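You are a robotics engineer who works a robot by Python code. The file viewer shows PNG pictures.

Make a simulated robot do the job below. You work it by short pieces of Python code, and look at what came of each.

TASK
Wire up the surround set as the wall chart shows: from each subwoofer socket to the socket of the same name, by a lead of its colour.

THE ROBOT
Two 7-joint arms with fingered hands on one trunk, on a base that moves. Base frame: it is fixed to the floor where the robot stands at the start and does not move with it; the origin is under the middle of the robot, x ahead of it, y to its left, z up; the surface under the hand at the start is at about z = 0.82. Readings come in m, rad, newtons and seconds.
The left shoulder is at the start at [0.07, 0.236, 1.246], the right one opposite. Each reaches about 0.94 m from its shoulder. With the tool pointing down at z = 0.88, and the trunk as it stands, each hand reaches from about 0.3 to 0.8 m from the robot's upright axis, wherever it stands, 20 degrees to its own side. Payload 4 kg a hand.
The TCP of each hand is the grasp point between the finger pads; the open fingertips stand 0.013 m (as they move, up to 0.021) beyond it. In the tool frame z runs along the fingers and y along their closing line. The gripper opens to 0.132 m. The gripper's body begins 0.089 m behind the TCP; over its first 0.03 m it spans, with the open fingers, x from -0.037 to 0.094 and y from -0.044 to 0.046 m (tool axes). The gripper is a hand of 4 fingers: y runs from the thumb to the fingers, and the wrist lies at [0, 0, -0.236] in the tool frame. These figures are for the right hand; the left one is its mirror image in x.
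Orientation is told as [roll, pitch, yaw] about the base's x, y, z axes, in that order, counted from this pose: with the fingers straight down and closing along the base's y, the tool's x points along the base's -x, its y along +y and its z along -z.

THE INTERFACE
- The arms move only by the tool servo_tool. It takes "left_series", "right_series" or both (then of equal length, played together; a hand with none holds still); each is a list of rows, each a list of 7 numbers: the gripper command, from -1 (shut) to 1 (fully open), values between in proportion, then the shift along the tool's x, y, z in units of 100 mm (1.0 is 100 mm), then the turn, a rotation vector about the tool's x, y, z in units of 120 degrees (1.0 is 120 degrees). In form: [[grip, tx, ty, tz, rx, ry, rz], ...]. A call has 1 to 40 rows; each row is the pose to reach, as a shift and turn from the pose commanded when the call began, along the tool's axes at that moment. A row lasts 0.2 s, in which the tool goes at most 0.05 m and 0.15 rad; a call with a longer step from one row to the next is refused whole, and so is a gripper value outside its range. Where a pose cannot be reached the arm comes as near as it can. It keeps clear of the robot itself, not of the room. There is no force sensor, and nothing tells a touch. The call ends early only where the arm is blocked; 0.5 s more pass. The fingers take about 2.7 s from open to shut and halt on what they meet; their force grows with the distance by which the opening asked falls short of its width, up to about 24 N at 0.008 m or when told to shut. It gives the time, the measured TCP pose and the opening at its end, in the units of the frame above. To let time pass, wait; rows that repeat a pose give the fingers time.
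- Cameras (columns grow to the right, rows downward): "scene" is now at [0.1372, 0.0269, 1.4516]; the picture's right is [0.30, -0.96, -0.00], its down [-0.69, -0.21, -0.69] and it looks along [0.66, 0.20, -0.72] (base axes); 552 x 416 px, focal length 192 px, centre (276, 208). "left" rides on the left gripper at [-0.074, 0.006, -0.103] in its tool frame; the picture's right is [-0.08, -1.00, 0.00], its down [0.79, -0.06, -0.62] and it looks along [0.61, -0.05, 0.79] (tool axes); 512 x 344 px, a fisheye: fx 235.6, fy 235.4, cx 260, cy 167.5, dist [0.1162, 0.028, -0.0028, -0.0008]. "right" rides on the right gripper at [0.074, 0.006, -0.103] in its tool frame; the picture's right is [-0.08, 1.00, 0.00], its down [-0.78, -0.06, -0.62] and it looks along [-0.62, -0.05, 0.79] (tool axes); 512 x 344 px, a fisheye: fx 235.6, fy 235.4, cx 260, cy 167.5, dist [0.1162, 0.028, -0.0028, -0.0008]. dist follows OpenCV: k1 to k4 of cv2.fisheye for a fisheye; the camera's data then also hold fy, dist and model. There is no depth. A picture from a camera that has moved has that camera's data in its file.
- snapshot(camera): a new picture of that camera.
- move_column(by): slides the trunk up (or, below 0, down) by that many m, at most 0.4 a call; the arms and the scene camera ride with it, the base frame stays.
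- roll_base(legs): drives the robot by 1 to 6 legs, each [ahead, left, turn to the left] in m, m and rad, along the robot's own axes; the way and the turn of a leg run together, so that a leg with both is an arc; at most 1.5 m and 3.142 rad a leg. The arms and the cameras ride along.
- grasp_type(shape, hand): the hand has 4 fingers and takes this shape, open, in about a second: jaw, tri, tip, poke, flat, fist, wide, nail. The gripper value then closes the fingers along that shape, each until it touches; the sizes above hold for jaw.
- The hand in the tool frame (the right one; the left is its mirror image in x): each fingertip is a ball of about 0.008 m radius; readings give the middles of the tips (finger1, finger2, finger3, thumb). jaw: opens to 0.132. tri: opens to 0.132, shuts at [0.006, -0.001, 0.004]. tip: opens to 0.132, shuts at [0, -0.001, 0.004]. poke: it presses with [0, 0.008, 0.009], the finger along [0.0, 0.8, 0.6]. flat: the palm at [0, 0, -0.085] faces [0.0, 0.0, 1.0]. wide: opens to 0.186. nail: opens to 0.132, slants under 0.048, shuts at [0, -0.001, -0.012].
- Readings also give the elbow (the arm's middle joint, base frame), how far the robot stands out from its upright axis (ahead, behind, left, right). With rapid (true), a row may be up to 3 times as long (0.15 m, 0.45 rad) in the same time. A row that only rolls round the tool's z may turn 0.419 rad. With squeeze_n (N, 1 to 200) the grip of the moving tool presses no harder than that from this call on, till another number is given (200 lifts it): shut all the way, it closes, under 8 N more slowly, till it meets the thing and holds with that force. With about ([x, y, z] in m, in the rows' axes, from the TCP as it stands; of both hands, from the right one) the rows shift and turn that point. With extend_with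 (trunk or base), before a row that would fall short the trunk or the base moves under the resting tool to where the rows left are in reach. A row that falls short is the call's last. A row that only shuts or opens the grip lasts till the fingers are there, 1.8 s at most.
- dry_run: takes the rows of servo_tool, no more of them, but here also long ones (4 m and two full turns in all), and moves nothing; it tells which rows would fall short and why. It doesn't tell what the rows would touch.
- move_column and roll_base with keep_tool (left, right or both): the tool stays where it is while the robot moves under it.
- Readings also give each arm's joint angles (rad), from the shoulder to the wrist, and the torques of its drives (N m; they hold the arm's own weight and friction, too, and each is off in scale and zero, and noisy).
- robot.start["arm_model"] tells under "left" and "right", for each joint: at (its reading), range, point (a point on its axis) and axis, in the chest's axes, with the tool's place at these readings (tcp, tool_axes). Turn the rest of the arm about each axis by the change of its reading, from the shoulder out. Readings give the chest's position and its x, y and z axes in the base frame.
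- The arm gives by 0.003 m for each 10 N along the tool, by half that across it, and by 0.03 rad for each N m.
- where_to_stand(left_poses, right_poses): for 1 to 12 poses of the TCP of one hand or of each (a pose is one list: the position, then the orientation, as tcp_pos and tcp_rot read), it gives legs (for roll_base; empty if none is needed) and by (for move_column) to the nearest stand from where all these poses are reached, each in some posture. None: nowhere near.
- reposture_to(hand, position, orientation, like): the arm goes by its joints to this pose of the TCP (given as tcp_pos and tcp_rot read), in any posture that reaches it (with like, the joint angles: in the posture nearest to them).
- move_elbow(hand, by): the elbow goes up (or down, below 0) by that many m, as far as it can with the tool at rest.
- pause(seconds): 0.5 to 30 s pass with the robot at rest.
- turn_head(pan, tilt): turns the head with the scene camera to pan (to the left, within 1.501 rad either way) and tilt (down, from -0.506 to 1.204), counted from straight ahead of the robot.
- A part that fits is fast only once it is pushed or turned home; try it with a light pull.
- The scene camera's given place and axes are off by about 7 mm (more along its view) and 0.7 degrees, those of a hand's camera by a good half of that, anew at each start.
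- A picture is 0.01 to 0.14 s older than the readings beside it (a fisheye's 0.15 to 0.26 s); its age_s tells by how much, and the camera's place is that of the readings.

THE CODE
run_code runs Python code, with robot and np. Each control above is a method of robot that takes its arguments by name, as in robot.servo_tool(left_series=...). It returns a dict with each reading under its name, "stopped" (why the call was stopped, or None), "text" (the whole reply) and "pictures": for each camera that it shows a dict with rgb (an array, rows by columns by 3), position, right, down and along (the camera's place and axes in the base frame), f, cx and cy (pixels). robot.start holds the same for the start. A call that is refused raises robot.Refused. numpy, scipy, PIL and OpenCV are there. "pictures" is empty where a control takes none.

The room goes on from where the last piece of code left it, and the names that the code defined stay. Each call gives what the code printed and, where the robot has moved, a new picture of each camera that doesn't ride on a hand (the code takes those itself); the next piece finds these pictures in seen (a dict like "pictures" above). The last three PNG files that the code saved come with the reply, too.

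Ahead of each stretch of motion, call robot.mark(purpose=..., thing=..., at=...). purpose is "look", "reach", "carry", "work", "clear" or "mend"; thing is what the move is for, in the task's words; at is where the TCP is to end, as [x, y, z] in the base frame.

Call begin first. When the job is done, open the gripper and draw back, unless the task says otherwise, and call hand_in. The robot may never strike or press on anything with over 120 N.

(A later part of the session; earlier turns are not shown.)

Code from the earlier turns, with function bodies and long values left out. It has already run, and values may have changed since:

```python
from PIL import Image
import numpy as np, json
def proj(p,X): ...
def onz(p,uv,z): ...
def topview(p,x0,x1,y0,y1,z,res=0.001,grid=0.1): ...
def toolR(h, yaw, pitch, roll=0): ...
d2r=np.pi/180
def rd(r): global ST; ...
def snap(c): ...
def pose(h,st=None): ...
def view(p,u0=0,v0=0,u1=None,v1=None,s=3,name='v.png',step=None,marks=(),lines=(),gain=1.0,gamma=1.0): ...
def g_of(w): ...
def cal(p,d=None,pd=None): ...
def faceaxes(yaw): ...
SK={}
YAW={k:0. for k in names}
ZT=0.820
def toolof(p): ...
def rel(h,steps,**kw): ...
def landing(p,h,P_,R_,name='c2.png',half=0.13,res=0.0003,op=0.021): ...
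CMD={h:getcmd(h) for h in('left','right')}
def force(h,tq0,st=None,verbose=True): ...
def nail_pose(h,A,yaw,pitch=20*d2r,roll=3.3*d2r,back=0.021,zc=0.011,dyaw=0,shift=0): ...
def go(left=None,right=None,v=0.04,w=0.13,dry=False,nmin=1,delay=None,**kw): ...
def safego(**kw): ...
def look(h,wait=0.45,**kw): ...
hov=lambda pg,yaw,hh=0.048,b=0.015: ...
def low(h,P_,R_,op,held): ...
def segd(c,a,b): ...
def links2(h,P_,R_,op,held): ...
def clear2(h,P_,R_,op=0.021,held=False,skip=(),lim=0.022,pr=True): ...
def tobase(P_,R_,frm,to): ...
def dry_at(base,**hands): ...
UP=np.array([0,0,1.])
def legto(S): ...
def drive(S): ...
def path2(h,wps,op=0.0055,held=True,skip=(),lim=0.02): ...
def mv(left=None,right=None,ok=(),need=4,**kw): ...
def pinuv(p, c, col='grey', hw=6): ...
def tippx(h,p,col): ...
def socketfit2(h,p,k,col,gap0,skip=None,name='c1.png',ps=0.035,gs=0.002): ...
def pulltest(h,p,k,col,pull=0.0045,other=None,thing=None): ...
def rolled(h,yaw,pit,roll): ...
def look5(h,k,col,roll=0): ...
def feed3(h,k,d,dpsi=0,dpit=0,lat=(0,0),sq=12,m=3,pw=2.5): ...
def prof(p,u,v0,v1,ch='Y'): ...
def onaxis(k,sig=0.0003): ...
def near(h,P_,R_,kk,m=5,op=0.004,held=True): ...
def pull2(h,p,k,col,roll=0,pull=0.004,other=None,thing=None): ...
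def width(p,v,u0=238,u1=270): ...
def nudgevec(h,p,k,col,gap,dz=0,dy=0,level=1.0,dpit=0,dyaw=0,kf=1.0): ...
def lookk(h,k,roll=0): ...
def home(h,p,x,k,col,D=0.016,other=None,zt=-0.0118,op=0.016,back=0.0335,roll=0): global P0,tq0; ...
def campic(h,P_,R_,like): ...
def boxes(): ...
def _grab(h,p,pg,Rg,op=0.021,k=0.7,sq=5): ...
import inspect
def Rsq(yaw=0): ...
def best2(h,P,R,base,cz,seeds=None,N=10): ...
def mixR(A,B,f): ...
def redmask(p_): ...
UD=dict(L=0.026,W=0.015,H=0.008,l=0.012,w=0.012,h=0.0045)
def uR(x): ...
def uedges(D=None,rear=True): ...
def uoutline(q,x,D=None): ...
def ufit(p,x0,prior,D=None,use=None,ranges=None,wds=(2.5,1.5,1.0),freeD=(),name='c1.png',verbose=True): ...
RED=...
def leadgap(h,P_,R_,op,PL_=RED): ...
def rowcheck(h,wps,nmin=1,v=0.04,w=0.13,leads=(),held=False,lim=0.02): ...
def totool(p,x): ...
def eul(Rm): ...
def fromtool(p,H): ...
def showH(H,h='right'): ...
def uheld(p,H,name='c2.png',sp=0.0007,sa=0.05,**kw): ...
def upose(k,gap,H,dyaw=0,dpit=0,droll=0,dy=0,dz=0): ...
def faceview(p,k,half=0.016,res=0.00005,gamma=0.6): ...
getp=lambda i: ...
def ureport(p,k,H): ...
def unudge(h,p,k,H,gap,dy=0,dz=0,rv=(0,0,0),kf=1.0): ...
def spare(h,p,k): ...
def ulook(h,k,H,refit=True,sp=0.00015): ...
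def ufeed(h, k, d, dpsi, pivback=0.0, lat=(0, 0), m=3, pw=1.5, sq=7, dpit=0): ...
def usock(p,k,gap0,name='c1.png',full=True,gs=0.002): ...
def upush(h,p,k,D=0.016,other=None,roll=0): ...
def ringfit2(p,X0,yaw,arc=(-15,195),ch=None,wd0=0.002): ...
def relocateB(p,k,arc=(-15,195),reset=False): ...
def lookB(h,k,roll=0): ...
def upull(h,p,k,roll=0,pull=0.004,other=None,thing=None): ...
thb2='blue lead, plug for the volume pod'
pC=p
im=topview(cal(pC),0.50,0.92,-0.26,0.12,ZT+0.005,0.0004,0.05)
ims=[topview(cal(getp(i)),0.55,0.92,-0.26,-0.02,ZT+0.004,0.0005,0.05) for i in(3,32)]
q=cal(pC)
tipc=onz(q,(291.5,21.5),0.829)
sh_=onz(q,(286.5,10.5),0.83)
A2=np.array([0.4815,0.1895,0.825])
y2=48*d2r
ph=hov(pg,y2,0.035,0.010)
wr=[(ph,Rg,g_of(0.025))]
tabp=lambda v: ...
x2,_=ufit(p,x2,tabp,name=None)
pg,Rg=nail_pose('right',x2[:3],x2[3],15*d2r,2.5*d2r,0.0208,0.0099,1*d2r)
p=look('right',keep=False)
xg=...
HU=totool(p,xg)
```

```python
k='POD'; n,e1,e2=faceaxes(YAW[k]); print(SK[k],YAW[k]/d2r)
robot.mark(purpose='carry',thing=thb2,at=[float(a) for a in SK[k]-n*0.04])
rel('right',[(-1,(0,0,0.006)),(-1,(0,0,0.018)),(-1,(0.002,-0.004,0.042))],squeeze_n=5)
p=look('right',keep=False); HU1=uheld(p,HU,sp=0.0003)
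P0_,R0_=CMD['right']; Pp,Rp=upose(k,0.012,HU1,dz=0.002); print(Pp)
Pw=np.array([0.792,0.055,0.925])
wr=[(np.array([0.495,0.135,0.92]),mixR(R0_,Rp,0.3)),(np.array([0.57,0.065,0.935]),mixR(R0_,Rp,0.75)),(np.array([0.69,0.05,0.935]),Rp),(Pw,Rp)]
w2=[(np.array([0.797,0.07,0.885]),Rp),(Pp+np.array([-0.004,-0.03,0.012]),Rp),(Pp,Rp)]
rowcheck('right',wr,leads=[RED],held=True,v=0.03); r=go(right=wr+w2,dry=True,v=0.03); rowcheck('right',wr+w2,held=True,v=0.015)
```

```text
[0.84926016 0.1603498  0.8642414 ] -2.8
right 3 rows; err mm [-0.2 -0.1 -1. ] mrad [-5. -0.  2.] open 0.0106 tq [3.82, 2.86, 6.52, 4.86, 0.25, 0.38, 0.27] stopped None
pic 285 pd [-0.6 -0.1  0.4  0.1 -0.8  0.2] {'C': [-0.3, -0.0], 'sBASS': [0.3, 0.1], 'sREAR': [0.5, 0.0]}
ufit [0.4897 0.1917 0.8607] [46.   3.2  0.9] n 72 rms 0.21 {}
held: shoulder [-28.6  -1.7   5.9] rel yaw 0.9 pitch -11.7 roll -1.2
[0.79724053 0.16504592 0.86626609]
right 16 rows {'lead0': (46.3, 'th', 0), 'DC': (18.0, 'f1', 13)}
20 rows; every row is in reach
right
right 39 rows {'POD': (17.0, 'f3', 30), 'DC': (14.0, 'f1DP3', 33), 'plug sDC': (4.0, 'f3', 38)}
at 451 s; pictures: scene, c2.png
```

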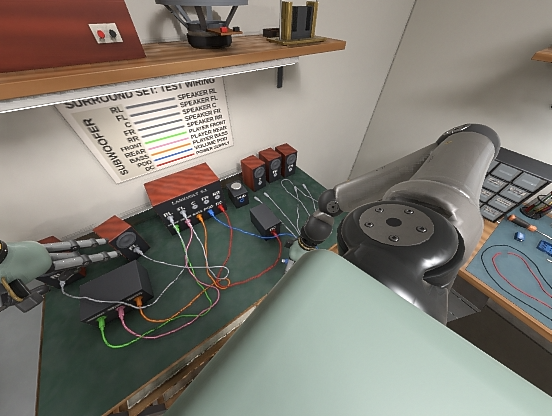

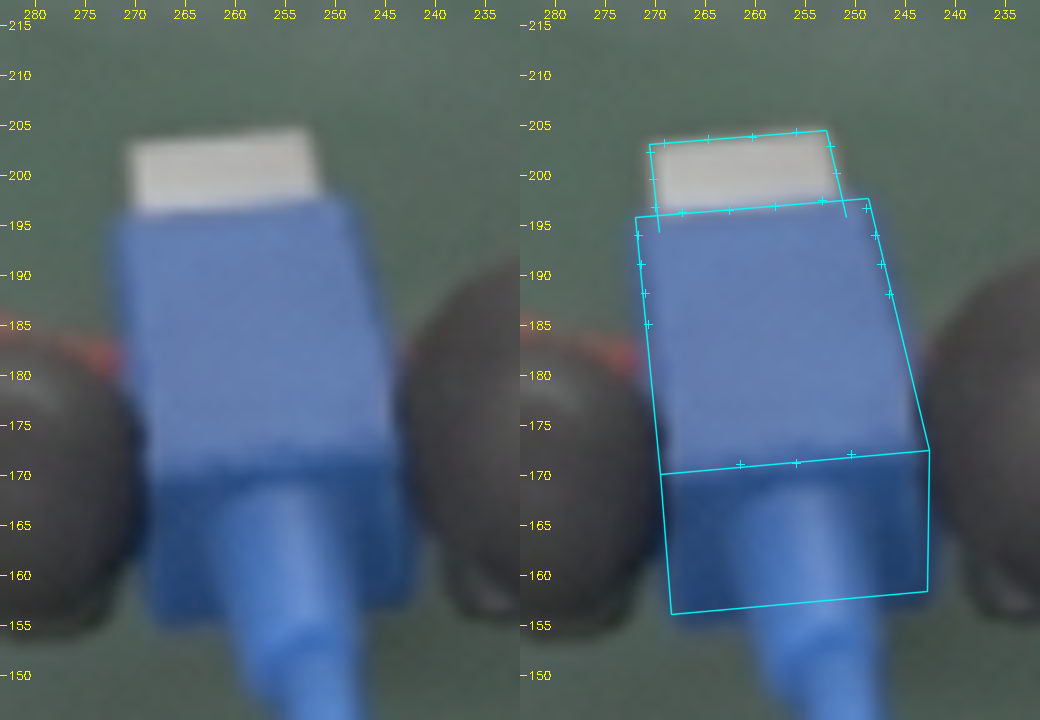

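```python
src=inspect.getsource(ufit).replace("np.r_[res(v)/0.25,prior(v)]","np.r_[rob(res(v)/0.25)*0.6,prior(v)]").replace(",loss='soft_l1'","")
rob=lambda r:np.sign(r)*np.sqrt(2*(np.sqrt(1+r*r)-1))
UFSRC=src; exec(src)
HU1=uheld(p,HU,sp=0.00015,name=None)
Pp,Rp=upose(k,0.012,HU1,dz=0.002); print(Pp)
Pw=np.array([0.792,0.055,0.925])
wr=[(np.array([0.495,0.135,0.92]),mixR(R0_,Rp,0.3)),(np.array([0.57,0.065,0.935]),mixR(R0_,Rp,0.75)),(np.array([0.69,0.05,0.935]),Rp),(Pw,Rp)]
r=mv(right=wr,v=0.028,squeeze_n=7); tq0=ST['right_joint torques']
p=look('right',keep=False); HU2=uheld(p,HU1,sp=0.0002); view(p,s=2,name='c1.png',gamma=0.8)
ps=snap('scene'); view(ps,220,150,350,280,8,'v.png',gamma=0.8)
```

```text
ufit [0.4831 0.1856 0.8658] [47.2  0.5  3.3] n 72 rms 0.40 {}
held: shoulder [-21.2  -1.1  -1.3] rel yaw 2.2 pitch -14.5 roll 1.5
[0.80620386 0.16418326 0.85965597]
right path {'DC': (13, 'f1', [0.768, 0.053, 0.928])}
17 rows; every row is in reach
right
right 17 rows; err mm [-1.1 -0.6  1.8] mrad [-8.  2.  2.] open 0.0106 tq [15.32, -0.04, 10.88, 1.06, 0.25, 0.22, 0.21] stopped None
pic 286 pd [ 0.3 -0.2 -0.6 -0.4  0.3  0.3] {'POD': [-0.1, -0.1], 'RR': [0.1, 0.1], 'sDC': [-0.0, 0.0], 'sRR': [-0.0, 0.0]}
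ufit [0.8117 0.052  0.9326] [-4.6  0.5 -3.9] n 72 rms 0.31 {}
held: shoulder [-20.9  -1.2  -1.5] rel yaw 0.2 pitch -14.0 roll -2.4
at 455 s; pictures: scene, c2.png, c1.png, v.png
```

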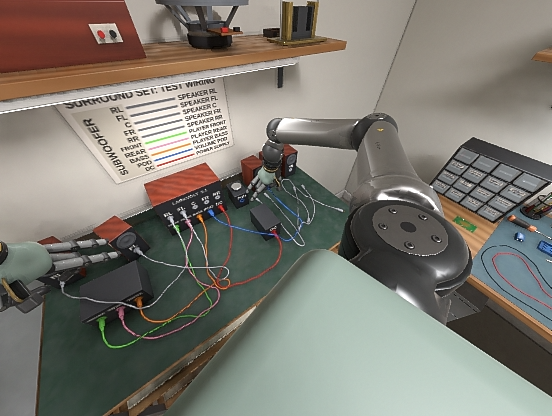

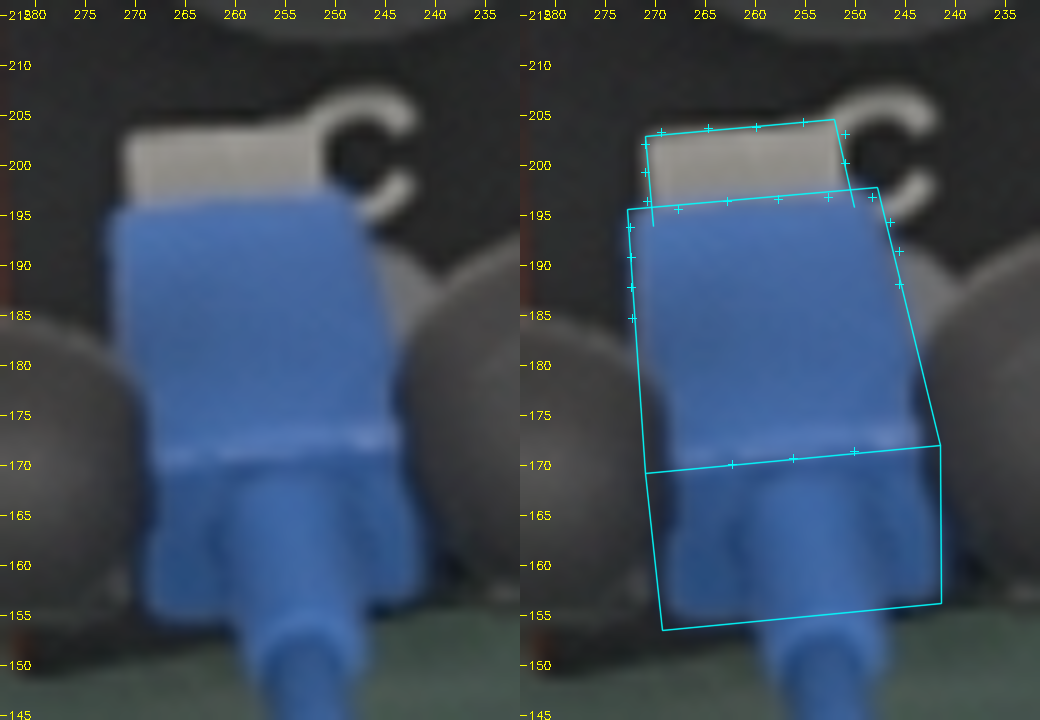

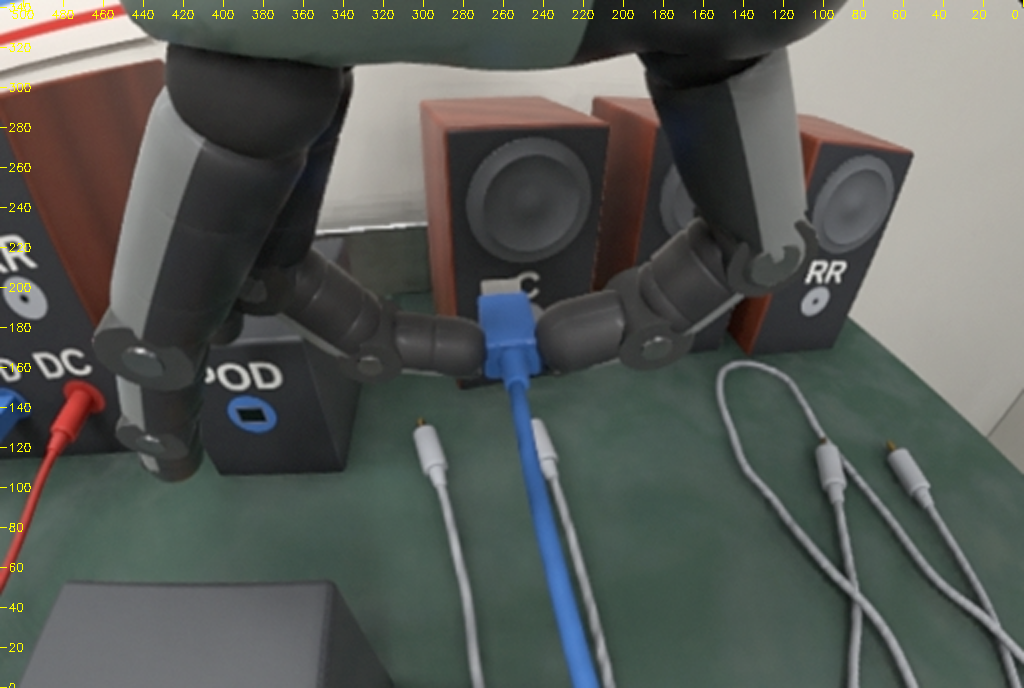

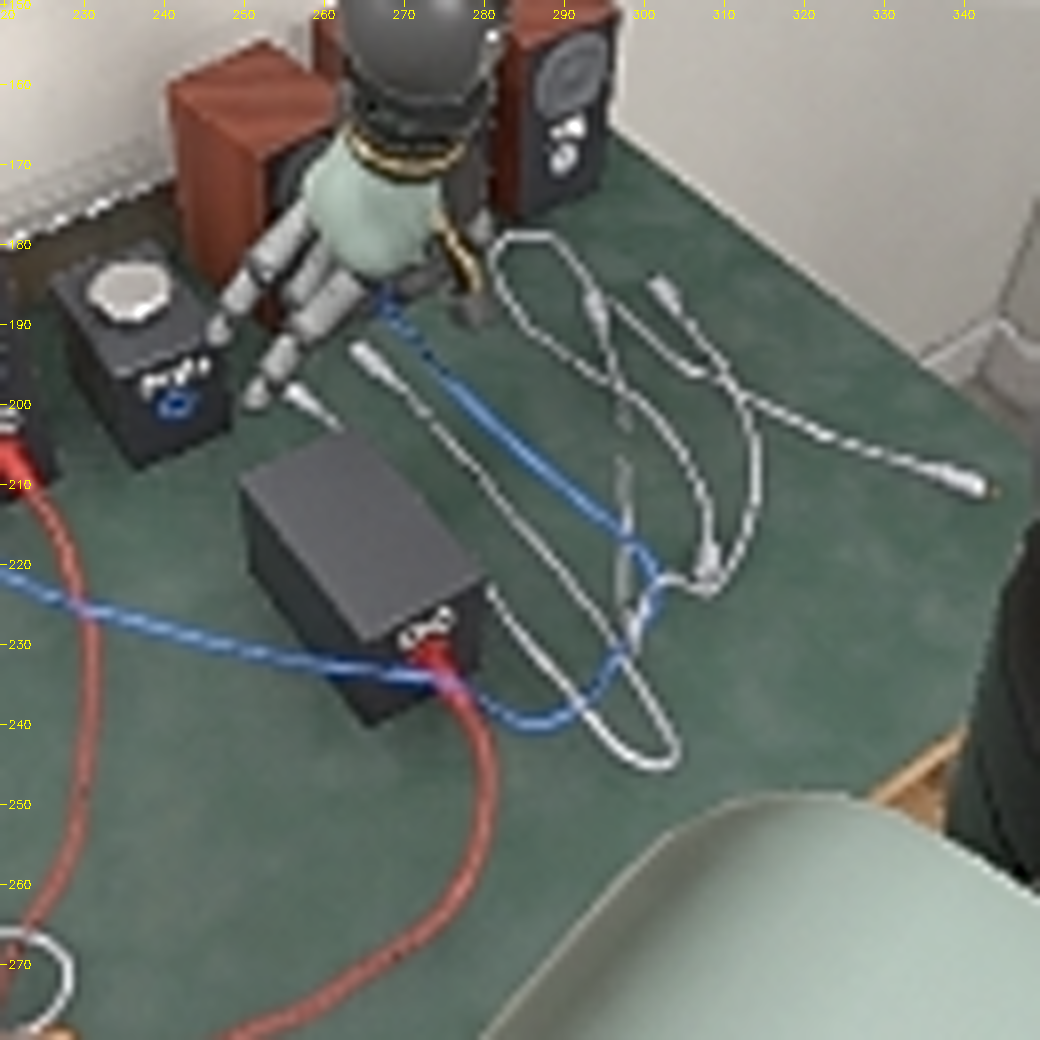

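```python
HUc=(HU2[0],HU[1]); Pp,Rp=upose(k,0.010,HUc,dz=0.0015,dy=-0.001)
w2=[(np.array([0.799,0.072,0.882]),Rp),(Pp+np.array([-0.004,-0.03,0.010]),Rp),(Pp,Rp)]
res=rowcheck('right',w2,held=True,v=0.02)
r=safego(right=w2,v=0.022,squeeze_n=7); tq0=ST['right_joint torques']
def ulook(h,k,H,refit=True,sp=0.00015,use=('bl','br','bf','sl','sr')):
    p=lookB(h,k)
    if refit: H=uheld(p,H,sp=sp,use=use,name=None)
    x=ureport(p,k,H); spare(h,p,k); q=cal(p); c=proj(q,SK[k])[0]; n,e1,e2=faceaxes(YAW[k]); box=(c[0]-24,c[1]-58,c[0]+24,c[1]+18)
    slot=proj(q,np.array([SK[k]+e1*a*0.00625+e2*b*0.0042 for a,b in((1,-1),(1,1),(-1,1),(-1,-1))]))
    Image.fromarray(np.concatenate([view(p,*box,11,None,gamma=0.6,gain=1.15,step=5),view(p,*box,11,None,gamma=0.6,gain=1.15,step=5,lines=uoutline(q,x)+[slot])],1)).save('c2.png'); return p,H
p,HU3=ulook('right',k,HUc,use=('bl','br','bf','sl','sr','sf')); view(p,s=2,name='c1.png',gamma=0.8)
ps=snap('scene'); view(ps,220,150,350,280,8,'v.png',gamma=0.8)
```

```text
right 9 rows {'POD': (14.0, 'f3', 4), 'DC': (16.0, 'cam', 8), 'plug sDC': (2.0, 'f3', 8)}
8 rows; every row is in reach
right
right 8 rows; err mm [-0.8 -0.8 -1.2] mrad [-5. -5. -0.] open 0.0106 tq [17.37, 1.44, 10.32, 1.9, 0.2, 0.38, 0.21] stopped None
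pic 288 ring [265.9 202.3] n 60 ['FR', 'RR', 'sBASS', 'sFR'] pd [ 1.1 -1.8  0.9 -1.3 -0.8 -0. ]
ufit [0.8281 0.159  0.8648] [-5.8 -3.1 -1.3] n 51 rms 0.38 {}
held: shoulder [-20.2  -1.1  -0.4] rel yaw -2.7 pitch -18.0 roll -3.6
tip - socket mm: depth -10.1 left -2.9 up -0.1 | yaw -3.0 pitch -3.1 roll -1.3
spare tips [[23.4, 89.5, -3.2], [-22.7, 90.7, -3.0]] front gap mm [54.8 10.2] world [[0.791, 0.252, 0.859], [0.835, 0.25, 0.87]]
at 457 s; pictures: scene, c2.png, c1.png, v.png
```

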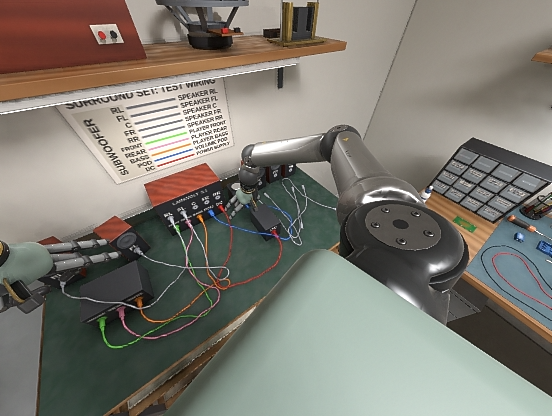

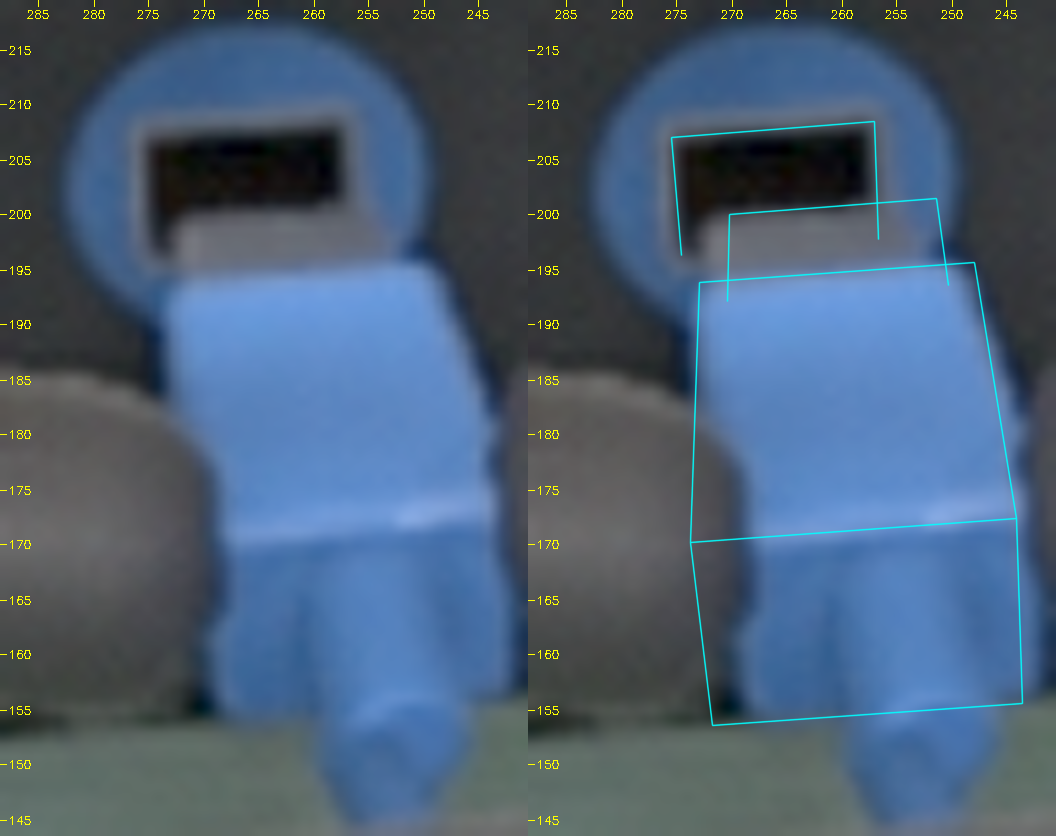

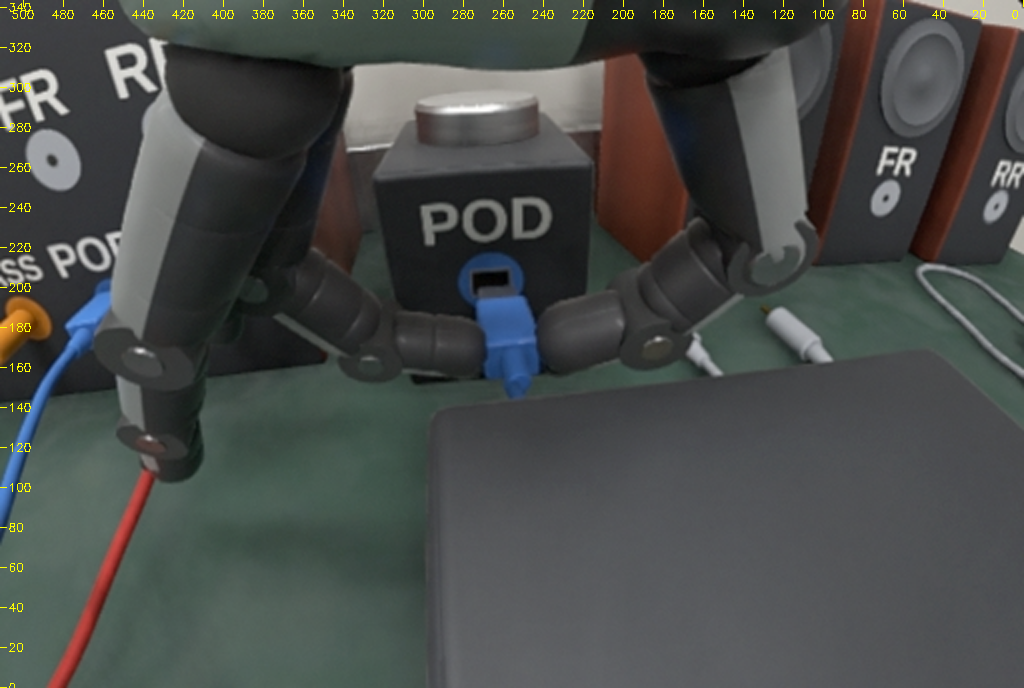

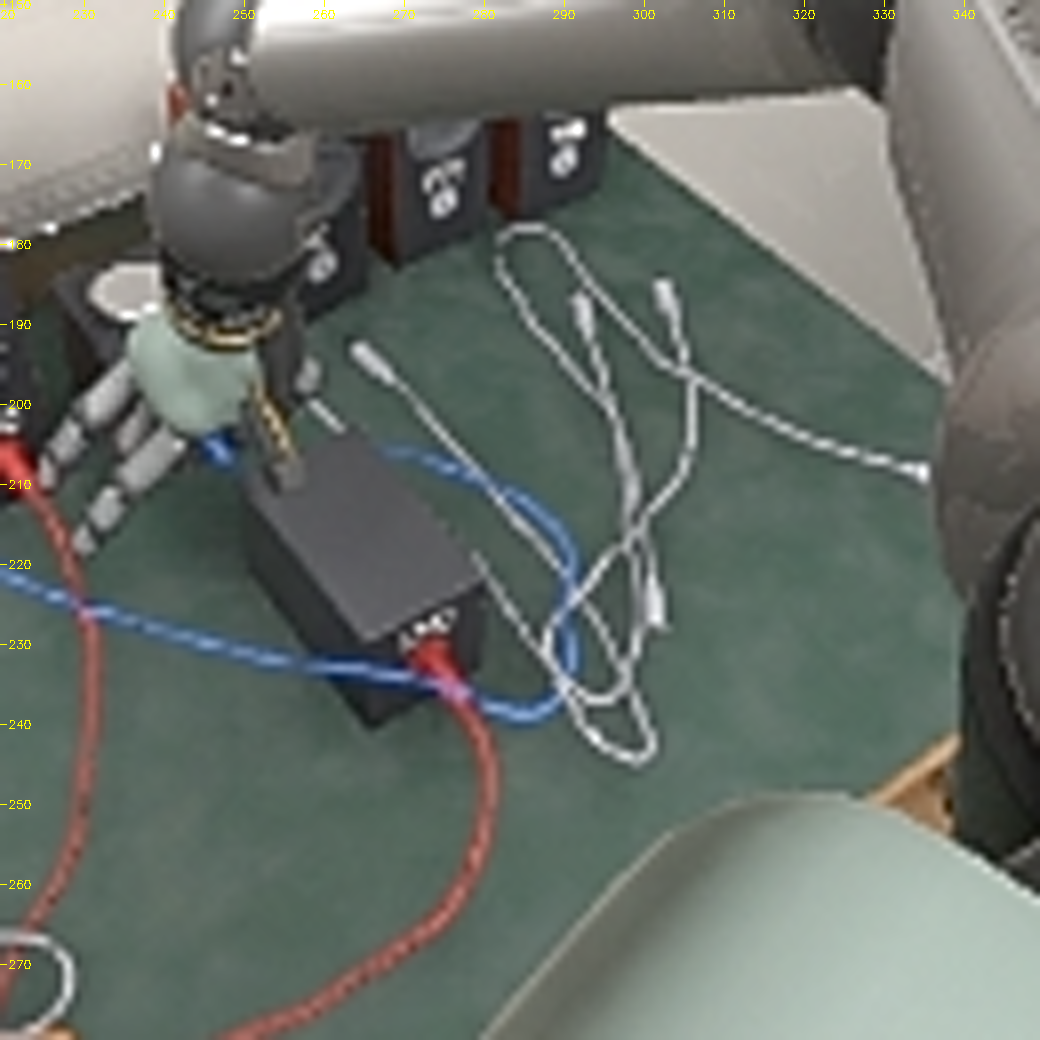

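```python
_ue=uedges
def uedges(D=None,rear=True):
    D=D or UD; E=_ue(D,rear); L,W,H=D['L'],D['W']/2,D['H']/2
    E['rl']=np.array([(-L,W,-0.0015),(-L,W,-H+0.0012)]); E['rr']=np.array([(-L,-W,-0.0015),(-L,-W,-H+0.0012)])
    E['rbl']=np.array([(-L,W-0.0012,-H),(-L,0.0042,-H)]); E['rbr']=np.array([(-L,-W+0.0012,-H),(-L,-0.0052,-H)]); return E
def uheld(p,H,name='c2.png',sp=0.00015,sa=0.05,use=('bl','br','bf','sl','sr','sf','rl','rr','rbl','rbr'),**kw):
    x0=fromtool(p,H); P_,R_=toolof(p); g0=np.array([0,0,-0.0117]); gl=H[1].T@(g0-H[0])
    def pri(v):
        g=v[:3]+uR(v)@gl; return np.r_[(R_.T@(g-P_)-g0)/np.array([sp*1.5,0.001,sp]),(v[3:6]-x0[3:])/np.array([sa,sa*2,0.025])]
    x,_=ufit(p,x0,pri,use=use,ranges={'bl':(0.6,0.95),'br':(0.6,0.95),'bb':(0.1,0.9)},name=name,**kw); H2=totool(p,x); showH(H2,p['cam']); return H2
def hrot(H,dyaw=0,dpit=0,droll=0,h='right'):
    B=toolR(h,0,0); e=eul(B@H[1])+np.array([dyaw,dpit,droll])*d2r; Rn=B.T@uR(np.r_[0,0,0,e]); g0=np.array([0,0,-0.0117]); gl=H[1].T@(g0-H[0]); return (g0-Rn@gl,Rn)
Hchk=uheld(getp(284),HU,name='c1.png')
HU3=uheld(p,hrot(HU,1.8,-4.2,0),use=('bl','br','bf','sl','sf','rl','rr','rbl','rbr'),wds=(1.5,1.0)); ureport(p,k,HU3)
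print(ST['right_fingertips'])
```

```text
ufit [0.4822 0.1909 0.8252] [45.2 -0.3  0.6] n 69 rms 0.27 {}
held: shoulder [-21.5  -1.3  -1.2] rel yaw 0.1 pitch -15.2 roll -1.6
ufit [0.8285 0.1598 0.8645] [-1.  -3.3  0. ] n 61 rms 0.26 {}
held: shoulder [-20.6  -0.3  -0. ] rel yaw 2.4 pitch -18.4 roll -0.9
tip - socket mm: depth -9.7 left -1.3 up -0.3 | yaw 1.8 pitch -3.3 roll 0.0
[[0.0234, 0.0895, -0.0032], [0.0001, 0.0117, -0.0114], [-0.0227, 0.0907, -0.003], [-0.0002, -0.0174, -0.0118]]
at 457 s; pictures: c1.png, c2.png
```

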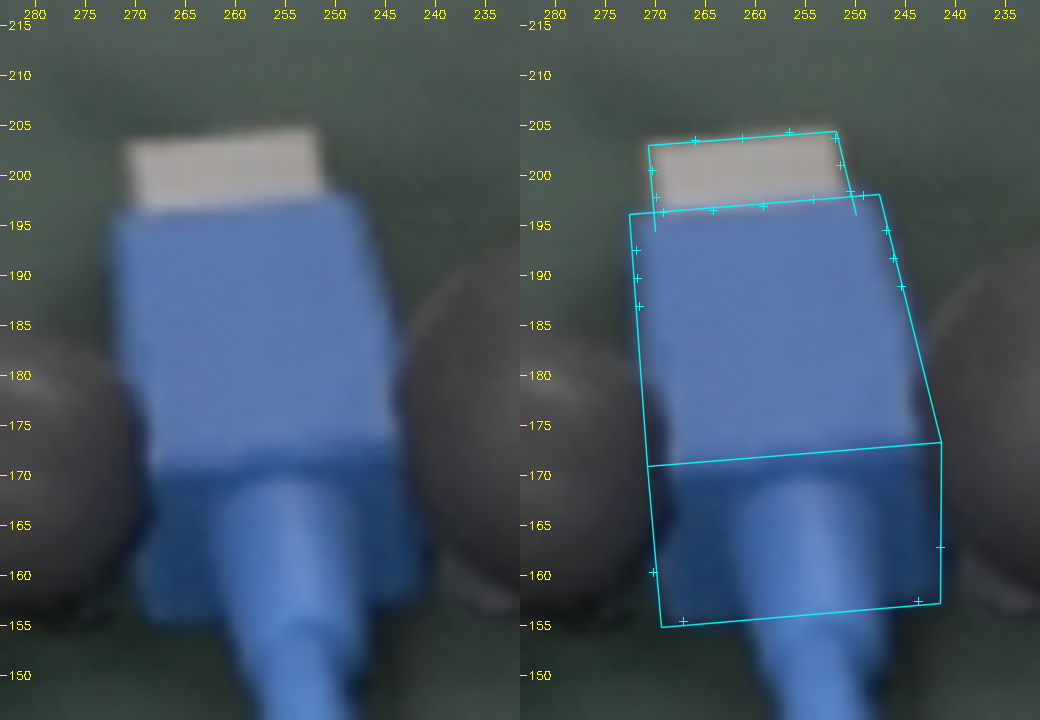

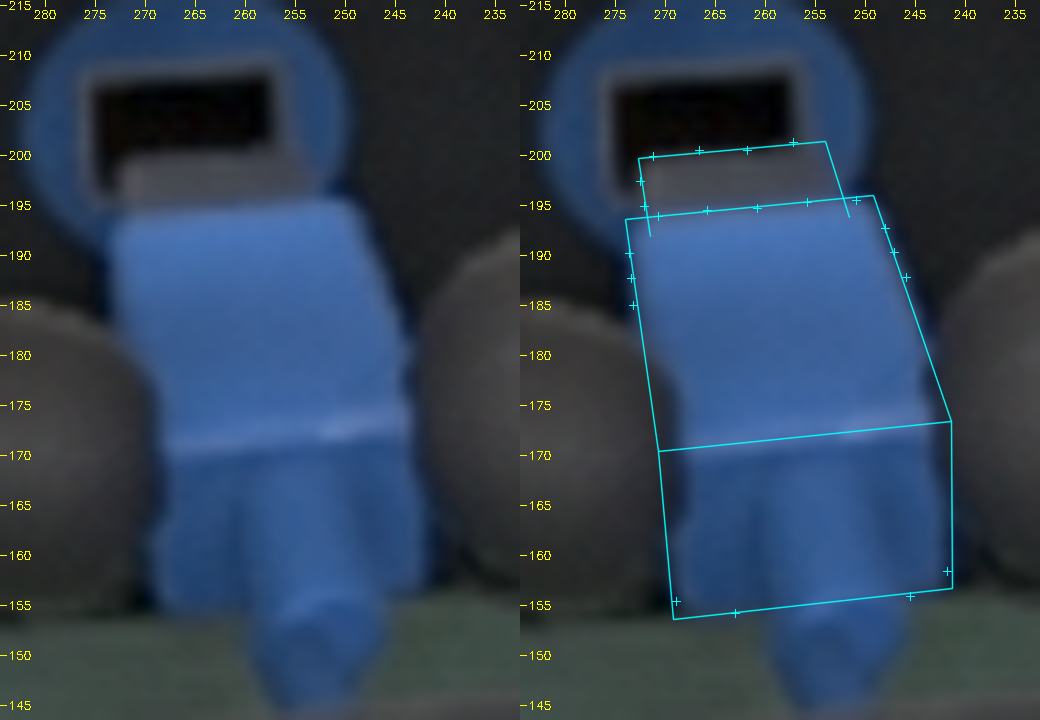

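```python
sh,rv=unudge('right',p,k,HU3,0.0015,dy=-0.0002,rv=-e1*2.4*d2r-UP*0.6*d2r,kf=0.7)
sl=sh-(sh@n)*n
rel('right',[(-1,sl*0.8+0.5*(sh@n)*n,rv*0.8),(-1,sh,rv)],squeeze_n=7); force('right',tq0)
p,HU4=ulook('right',k,HU3,use=('bl','br','bf','rl','rr','rbl','rbr'))
```

```text
nudge [ 8.5  0.5 -0.9]
right 2 rows; err mm [-1.3 -1.7  0.3] mrad [-4. -2.  1.] open 0.0106 tq [17.66, 0.88, 10.49, 1.76, 0.41, 0.3, 0.33] stopped None
force on world N [ 1.  -0.  -0.5] res [ 0.11 -0.37 -0.   -0.02 -0.01 -0.02  0.12]
pic 290 ring [263.9 197.7] n 60 ['FR', 'RR', 'sFR'] pd [ 0.4 -0.4 -0.2  0.2  0.   1.3]
ufit [0.8348 0.1601 0.8641] [-2.1 -0.8  0.6] n 44 rms 0.23 {}
held: shoulder [-20.5  -0.7  -0.1] rel yaw 1.7 pitch -18.1 roll -0.6
tip - socket mm: depth -3.4 left -0.8 up -0.3 | yaw 0.7 pitch -0.8 roll 0.6
spare tips [[23.4, 89.5, -3.2], [-22.7, 90.7, -3.0]] front gap mm [47.5  3.4] world [[0.798, 0.253, 0.857], [0.842, 0.251, 0.87]]
at 458 s; pictures: scene, c2.png
```

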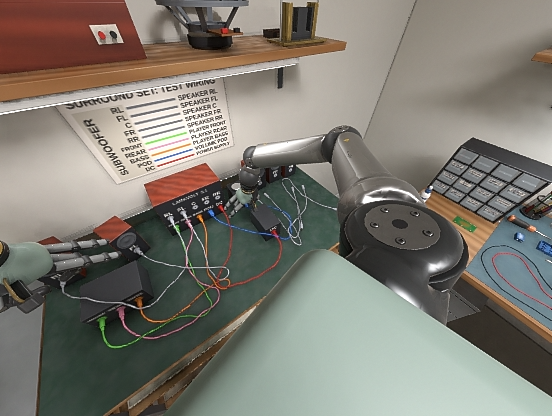

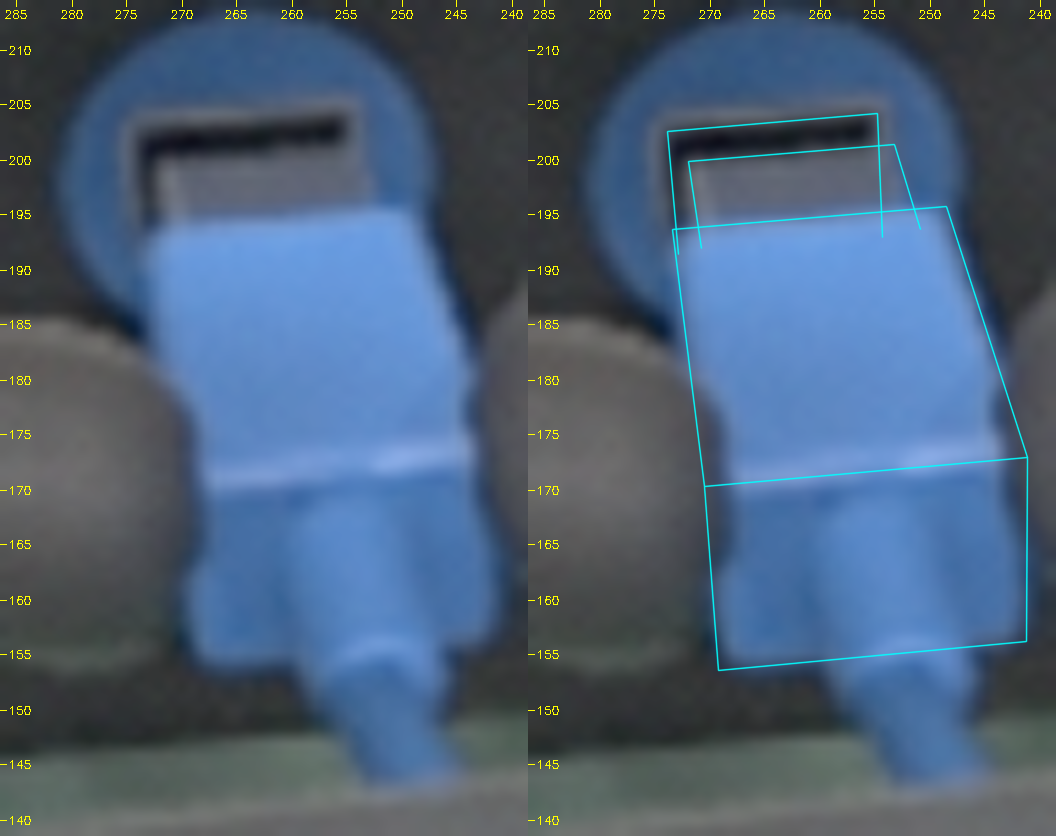

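```python
s0=0.0006*e1+0.0002*e2
rel('right',[(-1,s0+0.0015*n),(-1,s0+0.0031*n)],squeeze_n=9.5); force('right',tq0)
p,HU5=ulook('right',k,HU4,use=('bl','br','bf','rl','rr','rbl','rbr'))
```

```text
right 2 rows; err mm [-1.6 -1.5 -1.1] mrad [-5. -2. -1.] open 0.0096 tq [18.51, 0.86, 10.94, 1.46, 0.68, 0.15, 0.25] stopped None
force on world N [ 1.9 -0.3  0.1] res [ 0.24 -0.42 -0.04 -0.1  -0.01 -0.01  0.04]
pic 291 ring [260.1 196.2] n 60 ['FR', 'RR', 'sFR'] pd [-0.1  0.9 -0.3  1.5  0.2  1.9]
ufit [0.8386 0.1616 0.8644] [-2.8  0.9  0.1] n 44 rms 0.28 {}
held: shoulder [-20.9  -1.2  -0.7] rel yaw 1.0 pitch -16.3 roll -1.3
tip - socket mm: depth 0.3 left 0.7 up 0.3 | yaw 0.0 pitch 0.9 roll 0.1
spare tips [[22.6, 82.5, 2.1], [-22.7, 83.3, 0.3]] front gap mm [41.8 -1. ] world [[0.803, 0.248, 0.851], [0.846, 0.246, 0.866]]
at 459 s; pictures: scene, c2.png
```

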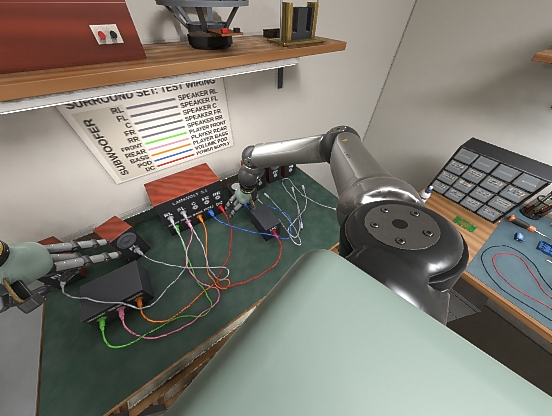

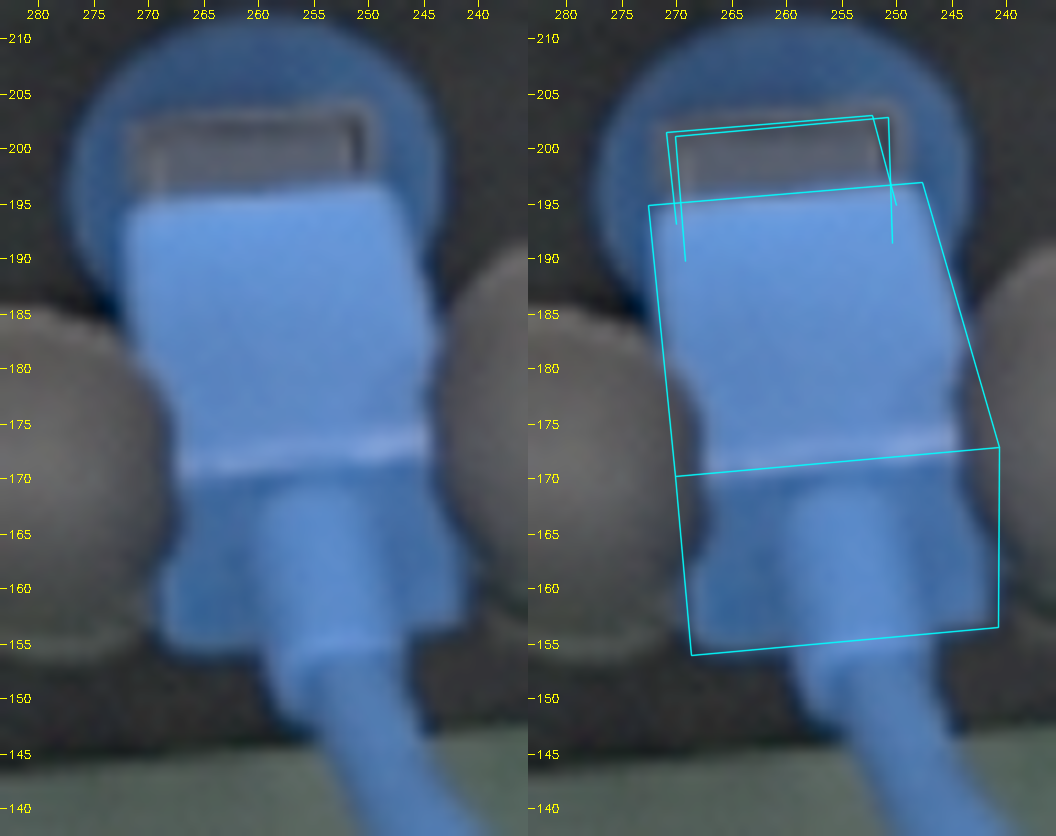

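```python
s0=-0.0006*e1
rel('right',[(-1,s0-0.0002*n),(-1,s0+0.0009*n)],squeeze_n=9.5); force('right',tq0)
p,HU6=ulook('right',k,HU5,use=('bl','br','bf','rl','rr','rbl','rbr'))
```

```text
right 2 rows; err mm [-0.7 -1.6 -0. ] mrad [-5. -2. -1.] open 0.0101 tq [17.71, 1.18, 10.52, 1.36, 0.52, 0.12, 0.24] stopped None
force on world N [ 1.8 -0.7 -1. ] res [ 0.06 -0.31  0.02 -0.04 -0.01 -0.01  0.03]
pic 292 ring [261.5 194.9] n 59 ['FR', 'RR', 'sFR'] pd [-0.4  0.7 -0.2  0.1  0.1  1.7]
ufit [0.8388 0.161  0.8646] [-2.4  0.2  0.5] n 44 rms 0.23 {}
held: shoulder [-20.6  -0.9  -0.4] rel yaw 1.4 pitch -17.1 roll -0.8
tip - socket mm: depth 0.6 left 0.2 up 0.4 | yaw 0.4 pitch 0.2 roll 0.5
spare tips [[23.6, 83.4, 1.0], [-22.8, 83.7, 0.7]] front gap mm [42.5 -1.7] world [[0.803, 0.248, 0.853], [0.847, 0.245, 0.867]]
at 459 s; pictures: scene, c2.png
```

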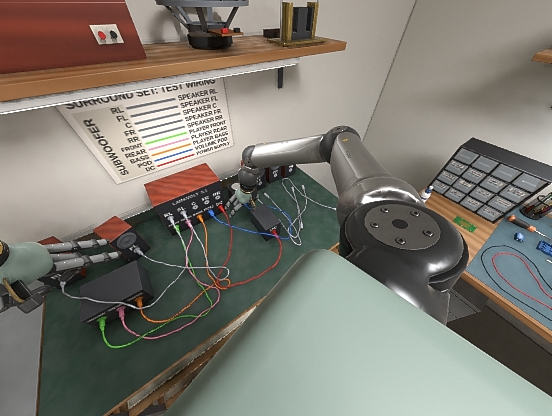

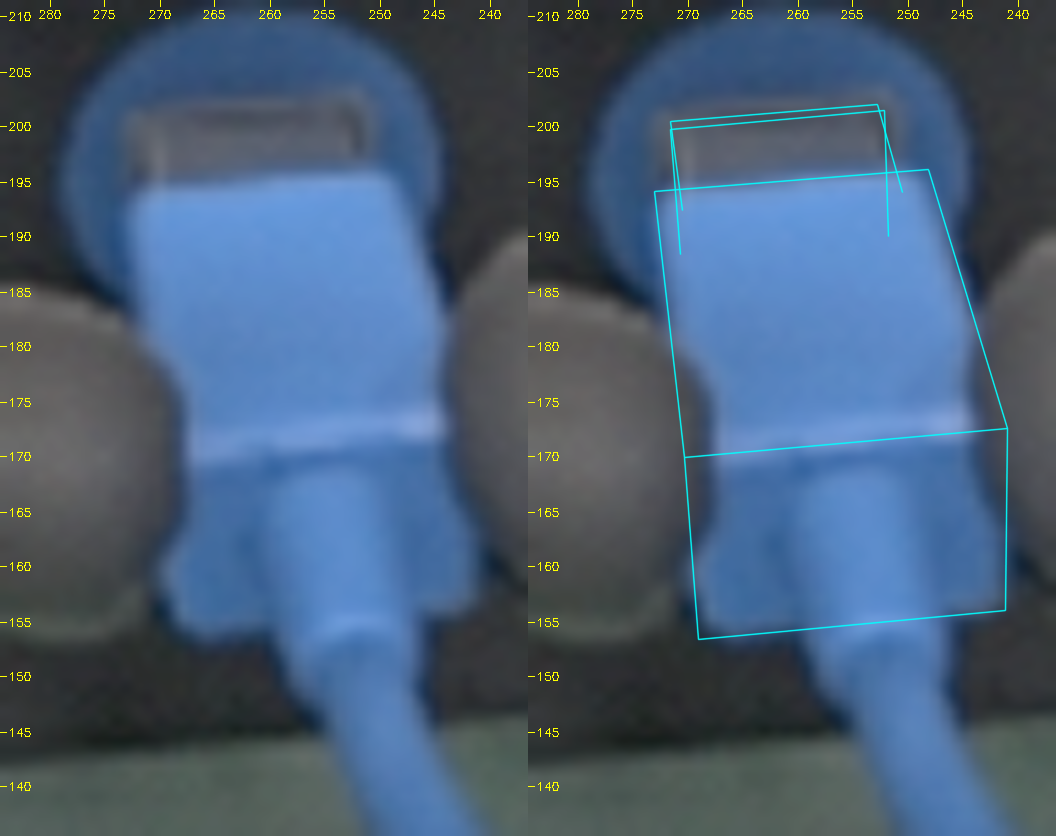

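```python
rel('right',[(-1,0.0015*n-0.0001*e2),(-1,0.003*n-0.0001*e2)],squeeze_n=9.5); force('right',tq0)
p,HU7=ulook('right',k,HU6,use=('bl','br','bf','rl','rr','rbl','rbr')); print(pose('right')[0],toolof(p)[0])
```

```text
right 2 rows; err mm [-1.9 -0.3  0.1] mrad [-5. -2. -1.] open 0.01 tq [18.52, 1.08, 11.17, 0.66, 1.16, -0.15, 0.2] stopped None
force on world N [ 4.5 -1.2 -1.8] res [ 0.05 -0.18  0.05 -0.23 -0.01  0.01 -0.01]
pic 293 ring [262.  193.6] n 60 ['FR', 'RR', 'sFR'] pd [-0.3 -0.8 -0.4 -0.2  0.1  1.7]
ufit [0.8408 0.1605 0.8644] [-2.1  0.5  0.8] n 44 rms 0.19 {}
held: shoulder [-20.5  -0.8  -0.4] rel yaw 1.7 pitch -16.8 roll -0.3
tip - socket mm: depth 2.5 left -0.1 up 0.3 | yaw 0.7 pitch 0.5 roll 0.8
spare tips [[22.6, 81.4, 1.9], [-23.4, 82.7, 2.0]] front gap mm [39.3 -4.7] world [[0.806, 0.246, 0.852], [0.85, 0.244, 0.865]]
[0.822  0.1628 0.8583] [0.82145162 0.16276913 0.85799914]
at 460 s; pictures: scene, c2.png
```

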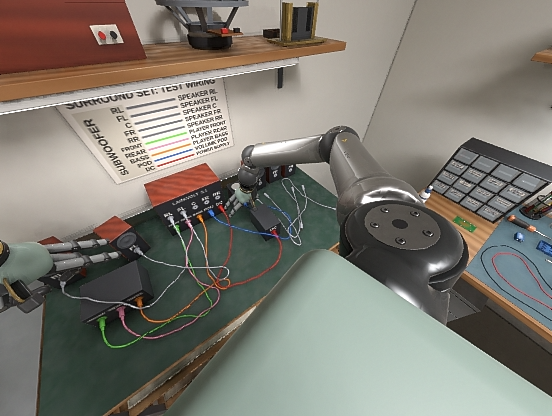

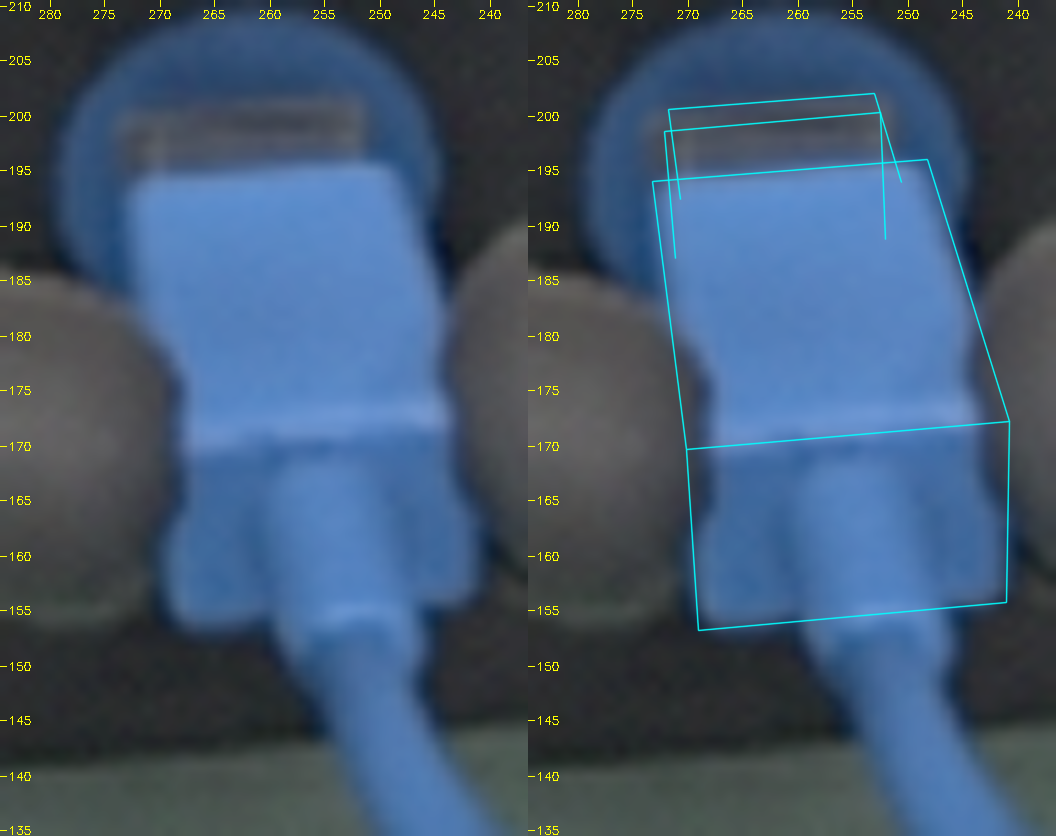

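```python
rel('right',[(-1,0.002*n+0.0002*e1),(-1,0.0038*n+0.0003*e1)],squeeze_n=9.5); force('right',tq0)
p,HU8=ulook('right',k,HU7,use=('bl','br','bf','rl','rr','rbl','rbr')); print(pose('right')[0],toolof(p)[0]); view(p,s=2,name='v.png',gamma=0.8)
```

```text
right 2 rows; err mm [-3.4  0.9 -0.6] mrad [-4. -1. -1.] open 0.01 tq [19.73, 1.08, 11.69, 0.62, 1.3, -0.27, 0.24] stopped None
force on world N [ 4.5 -1.4  0. ] res [ 0.27 -0.38 -0.04 -0.19 -0.01  0.    0.03]
pic 294 ring [260.5 192.3] n 60 ['FR', 'sFR'] pd [ 0.5 -0.6  0.   0.2 -0.3  1.8]
ufit [0.8435 0.1609 0.8644] [-2.2  0.8  0.1] n 44 rms 0.21 {}
held: shoulder [-20.8  -1.   -0.6] rel yaw 1.7 pitch -16.4 roll -1.0
tip - socket mm: depth 5.3 left 0.4 up 0.3 | yaw 0.6 pitch 0.8 roll 0.1
spare tips [[23.3, 77.9, 3.8], [-23.0, 79.7, 2.4]] front gap mm [36.9 -6.9] world [[0.808, 0.243, 0.849], [0.852, 0.241, 0.865]]
[0.8243 0.1641 0.8576] [0.82398159 0.16339618 0.85770699]
at 461 s; pictures: scene, c2.png, v.png
```

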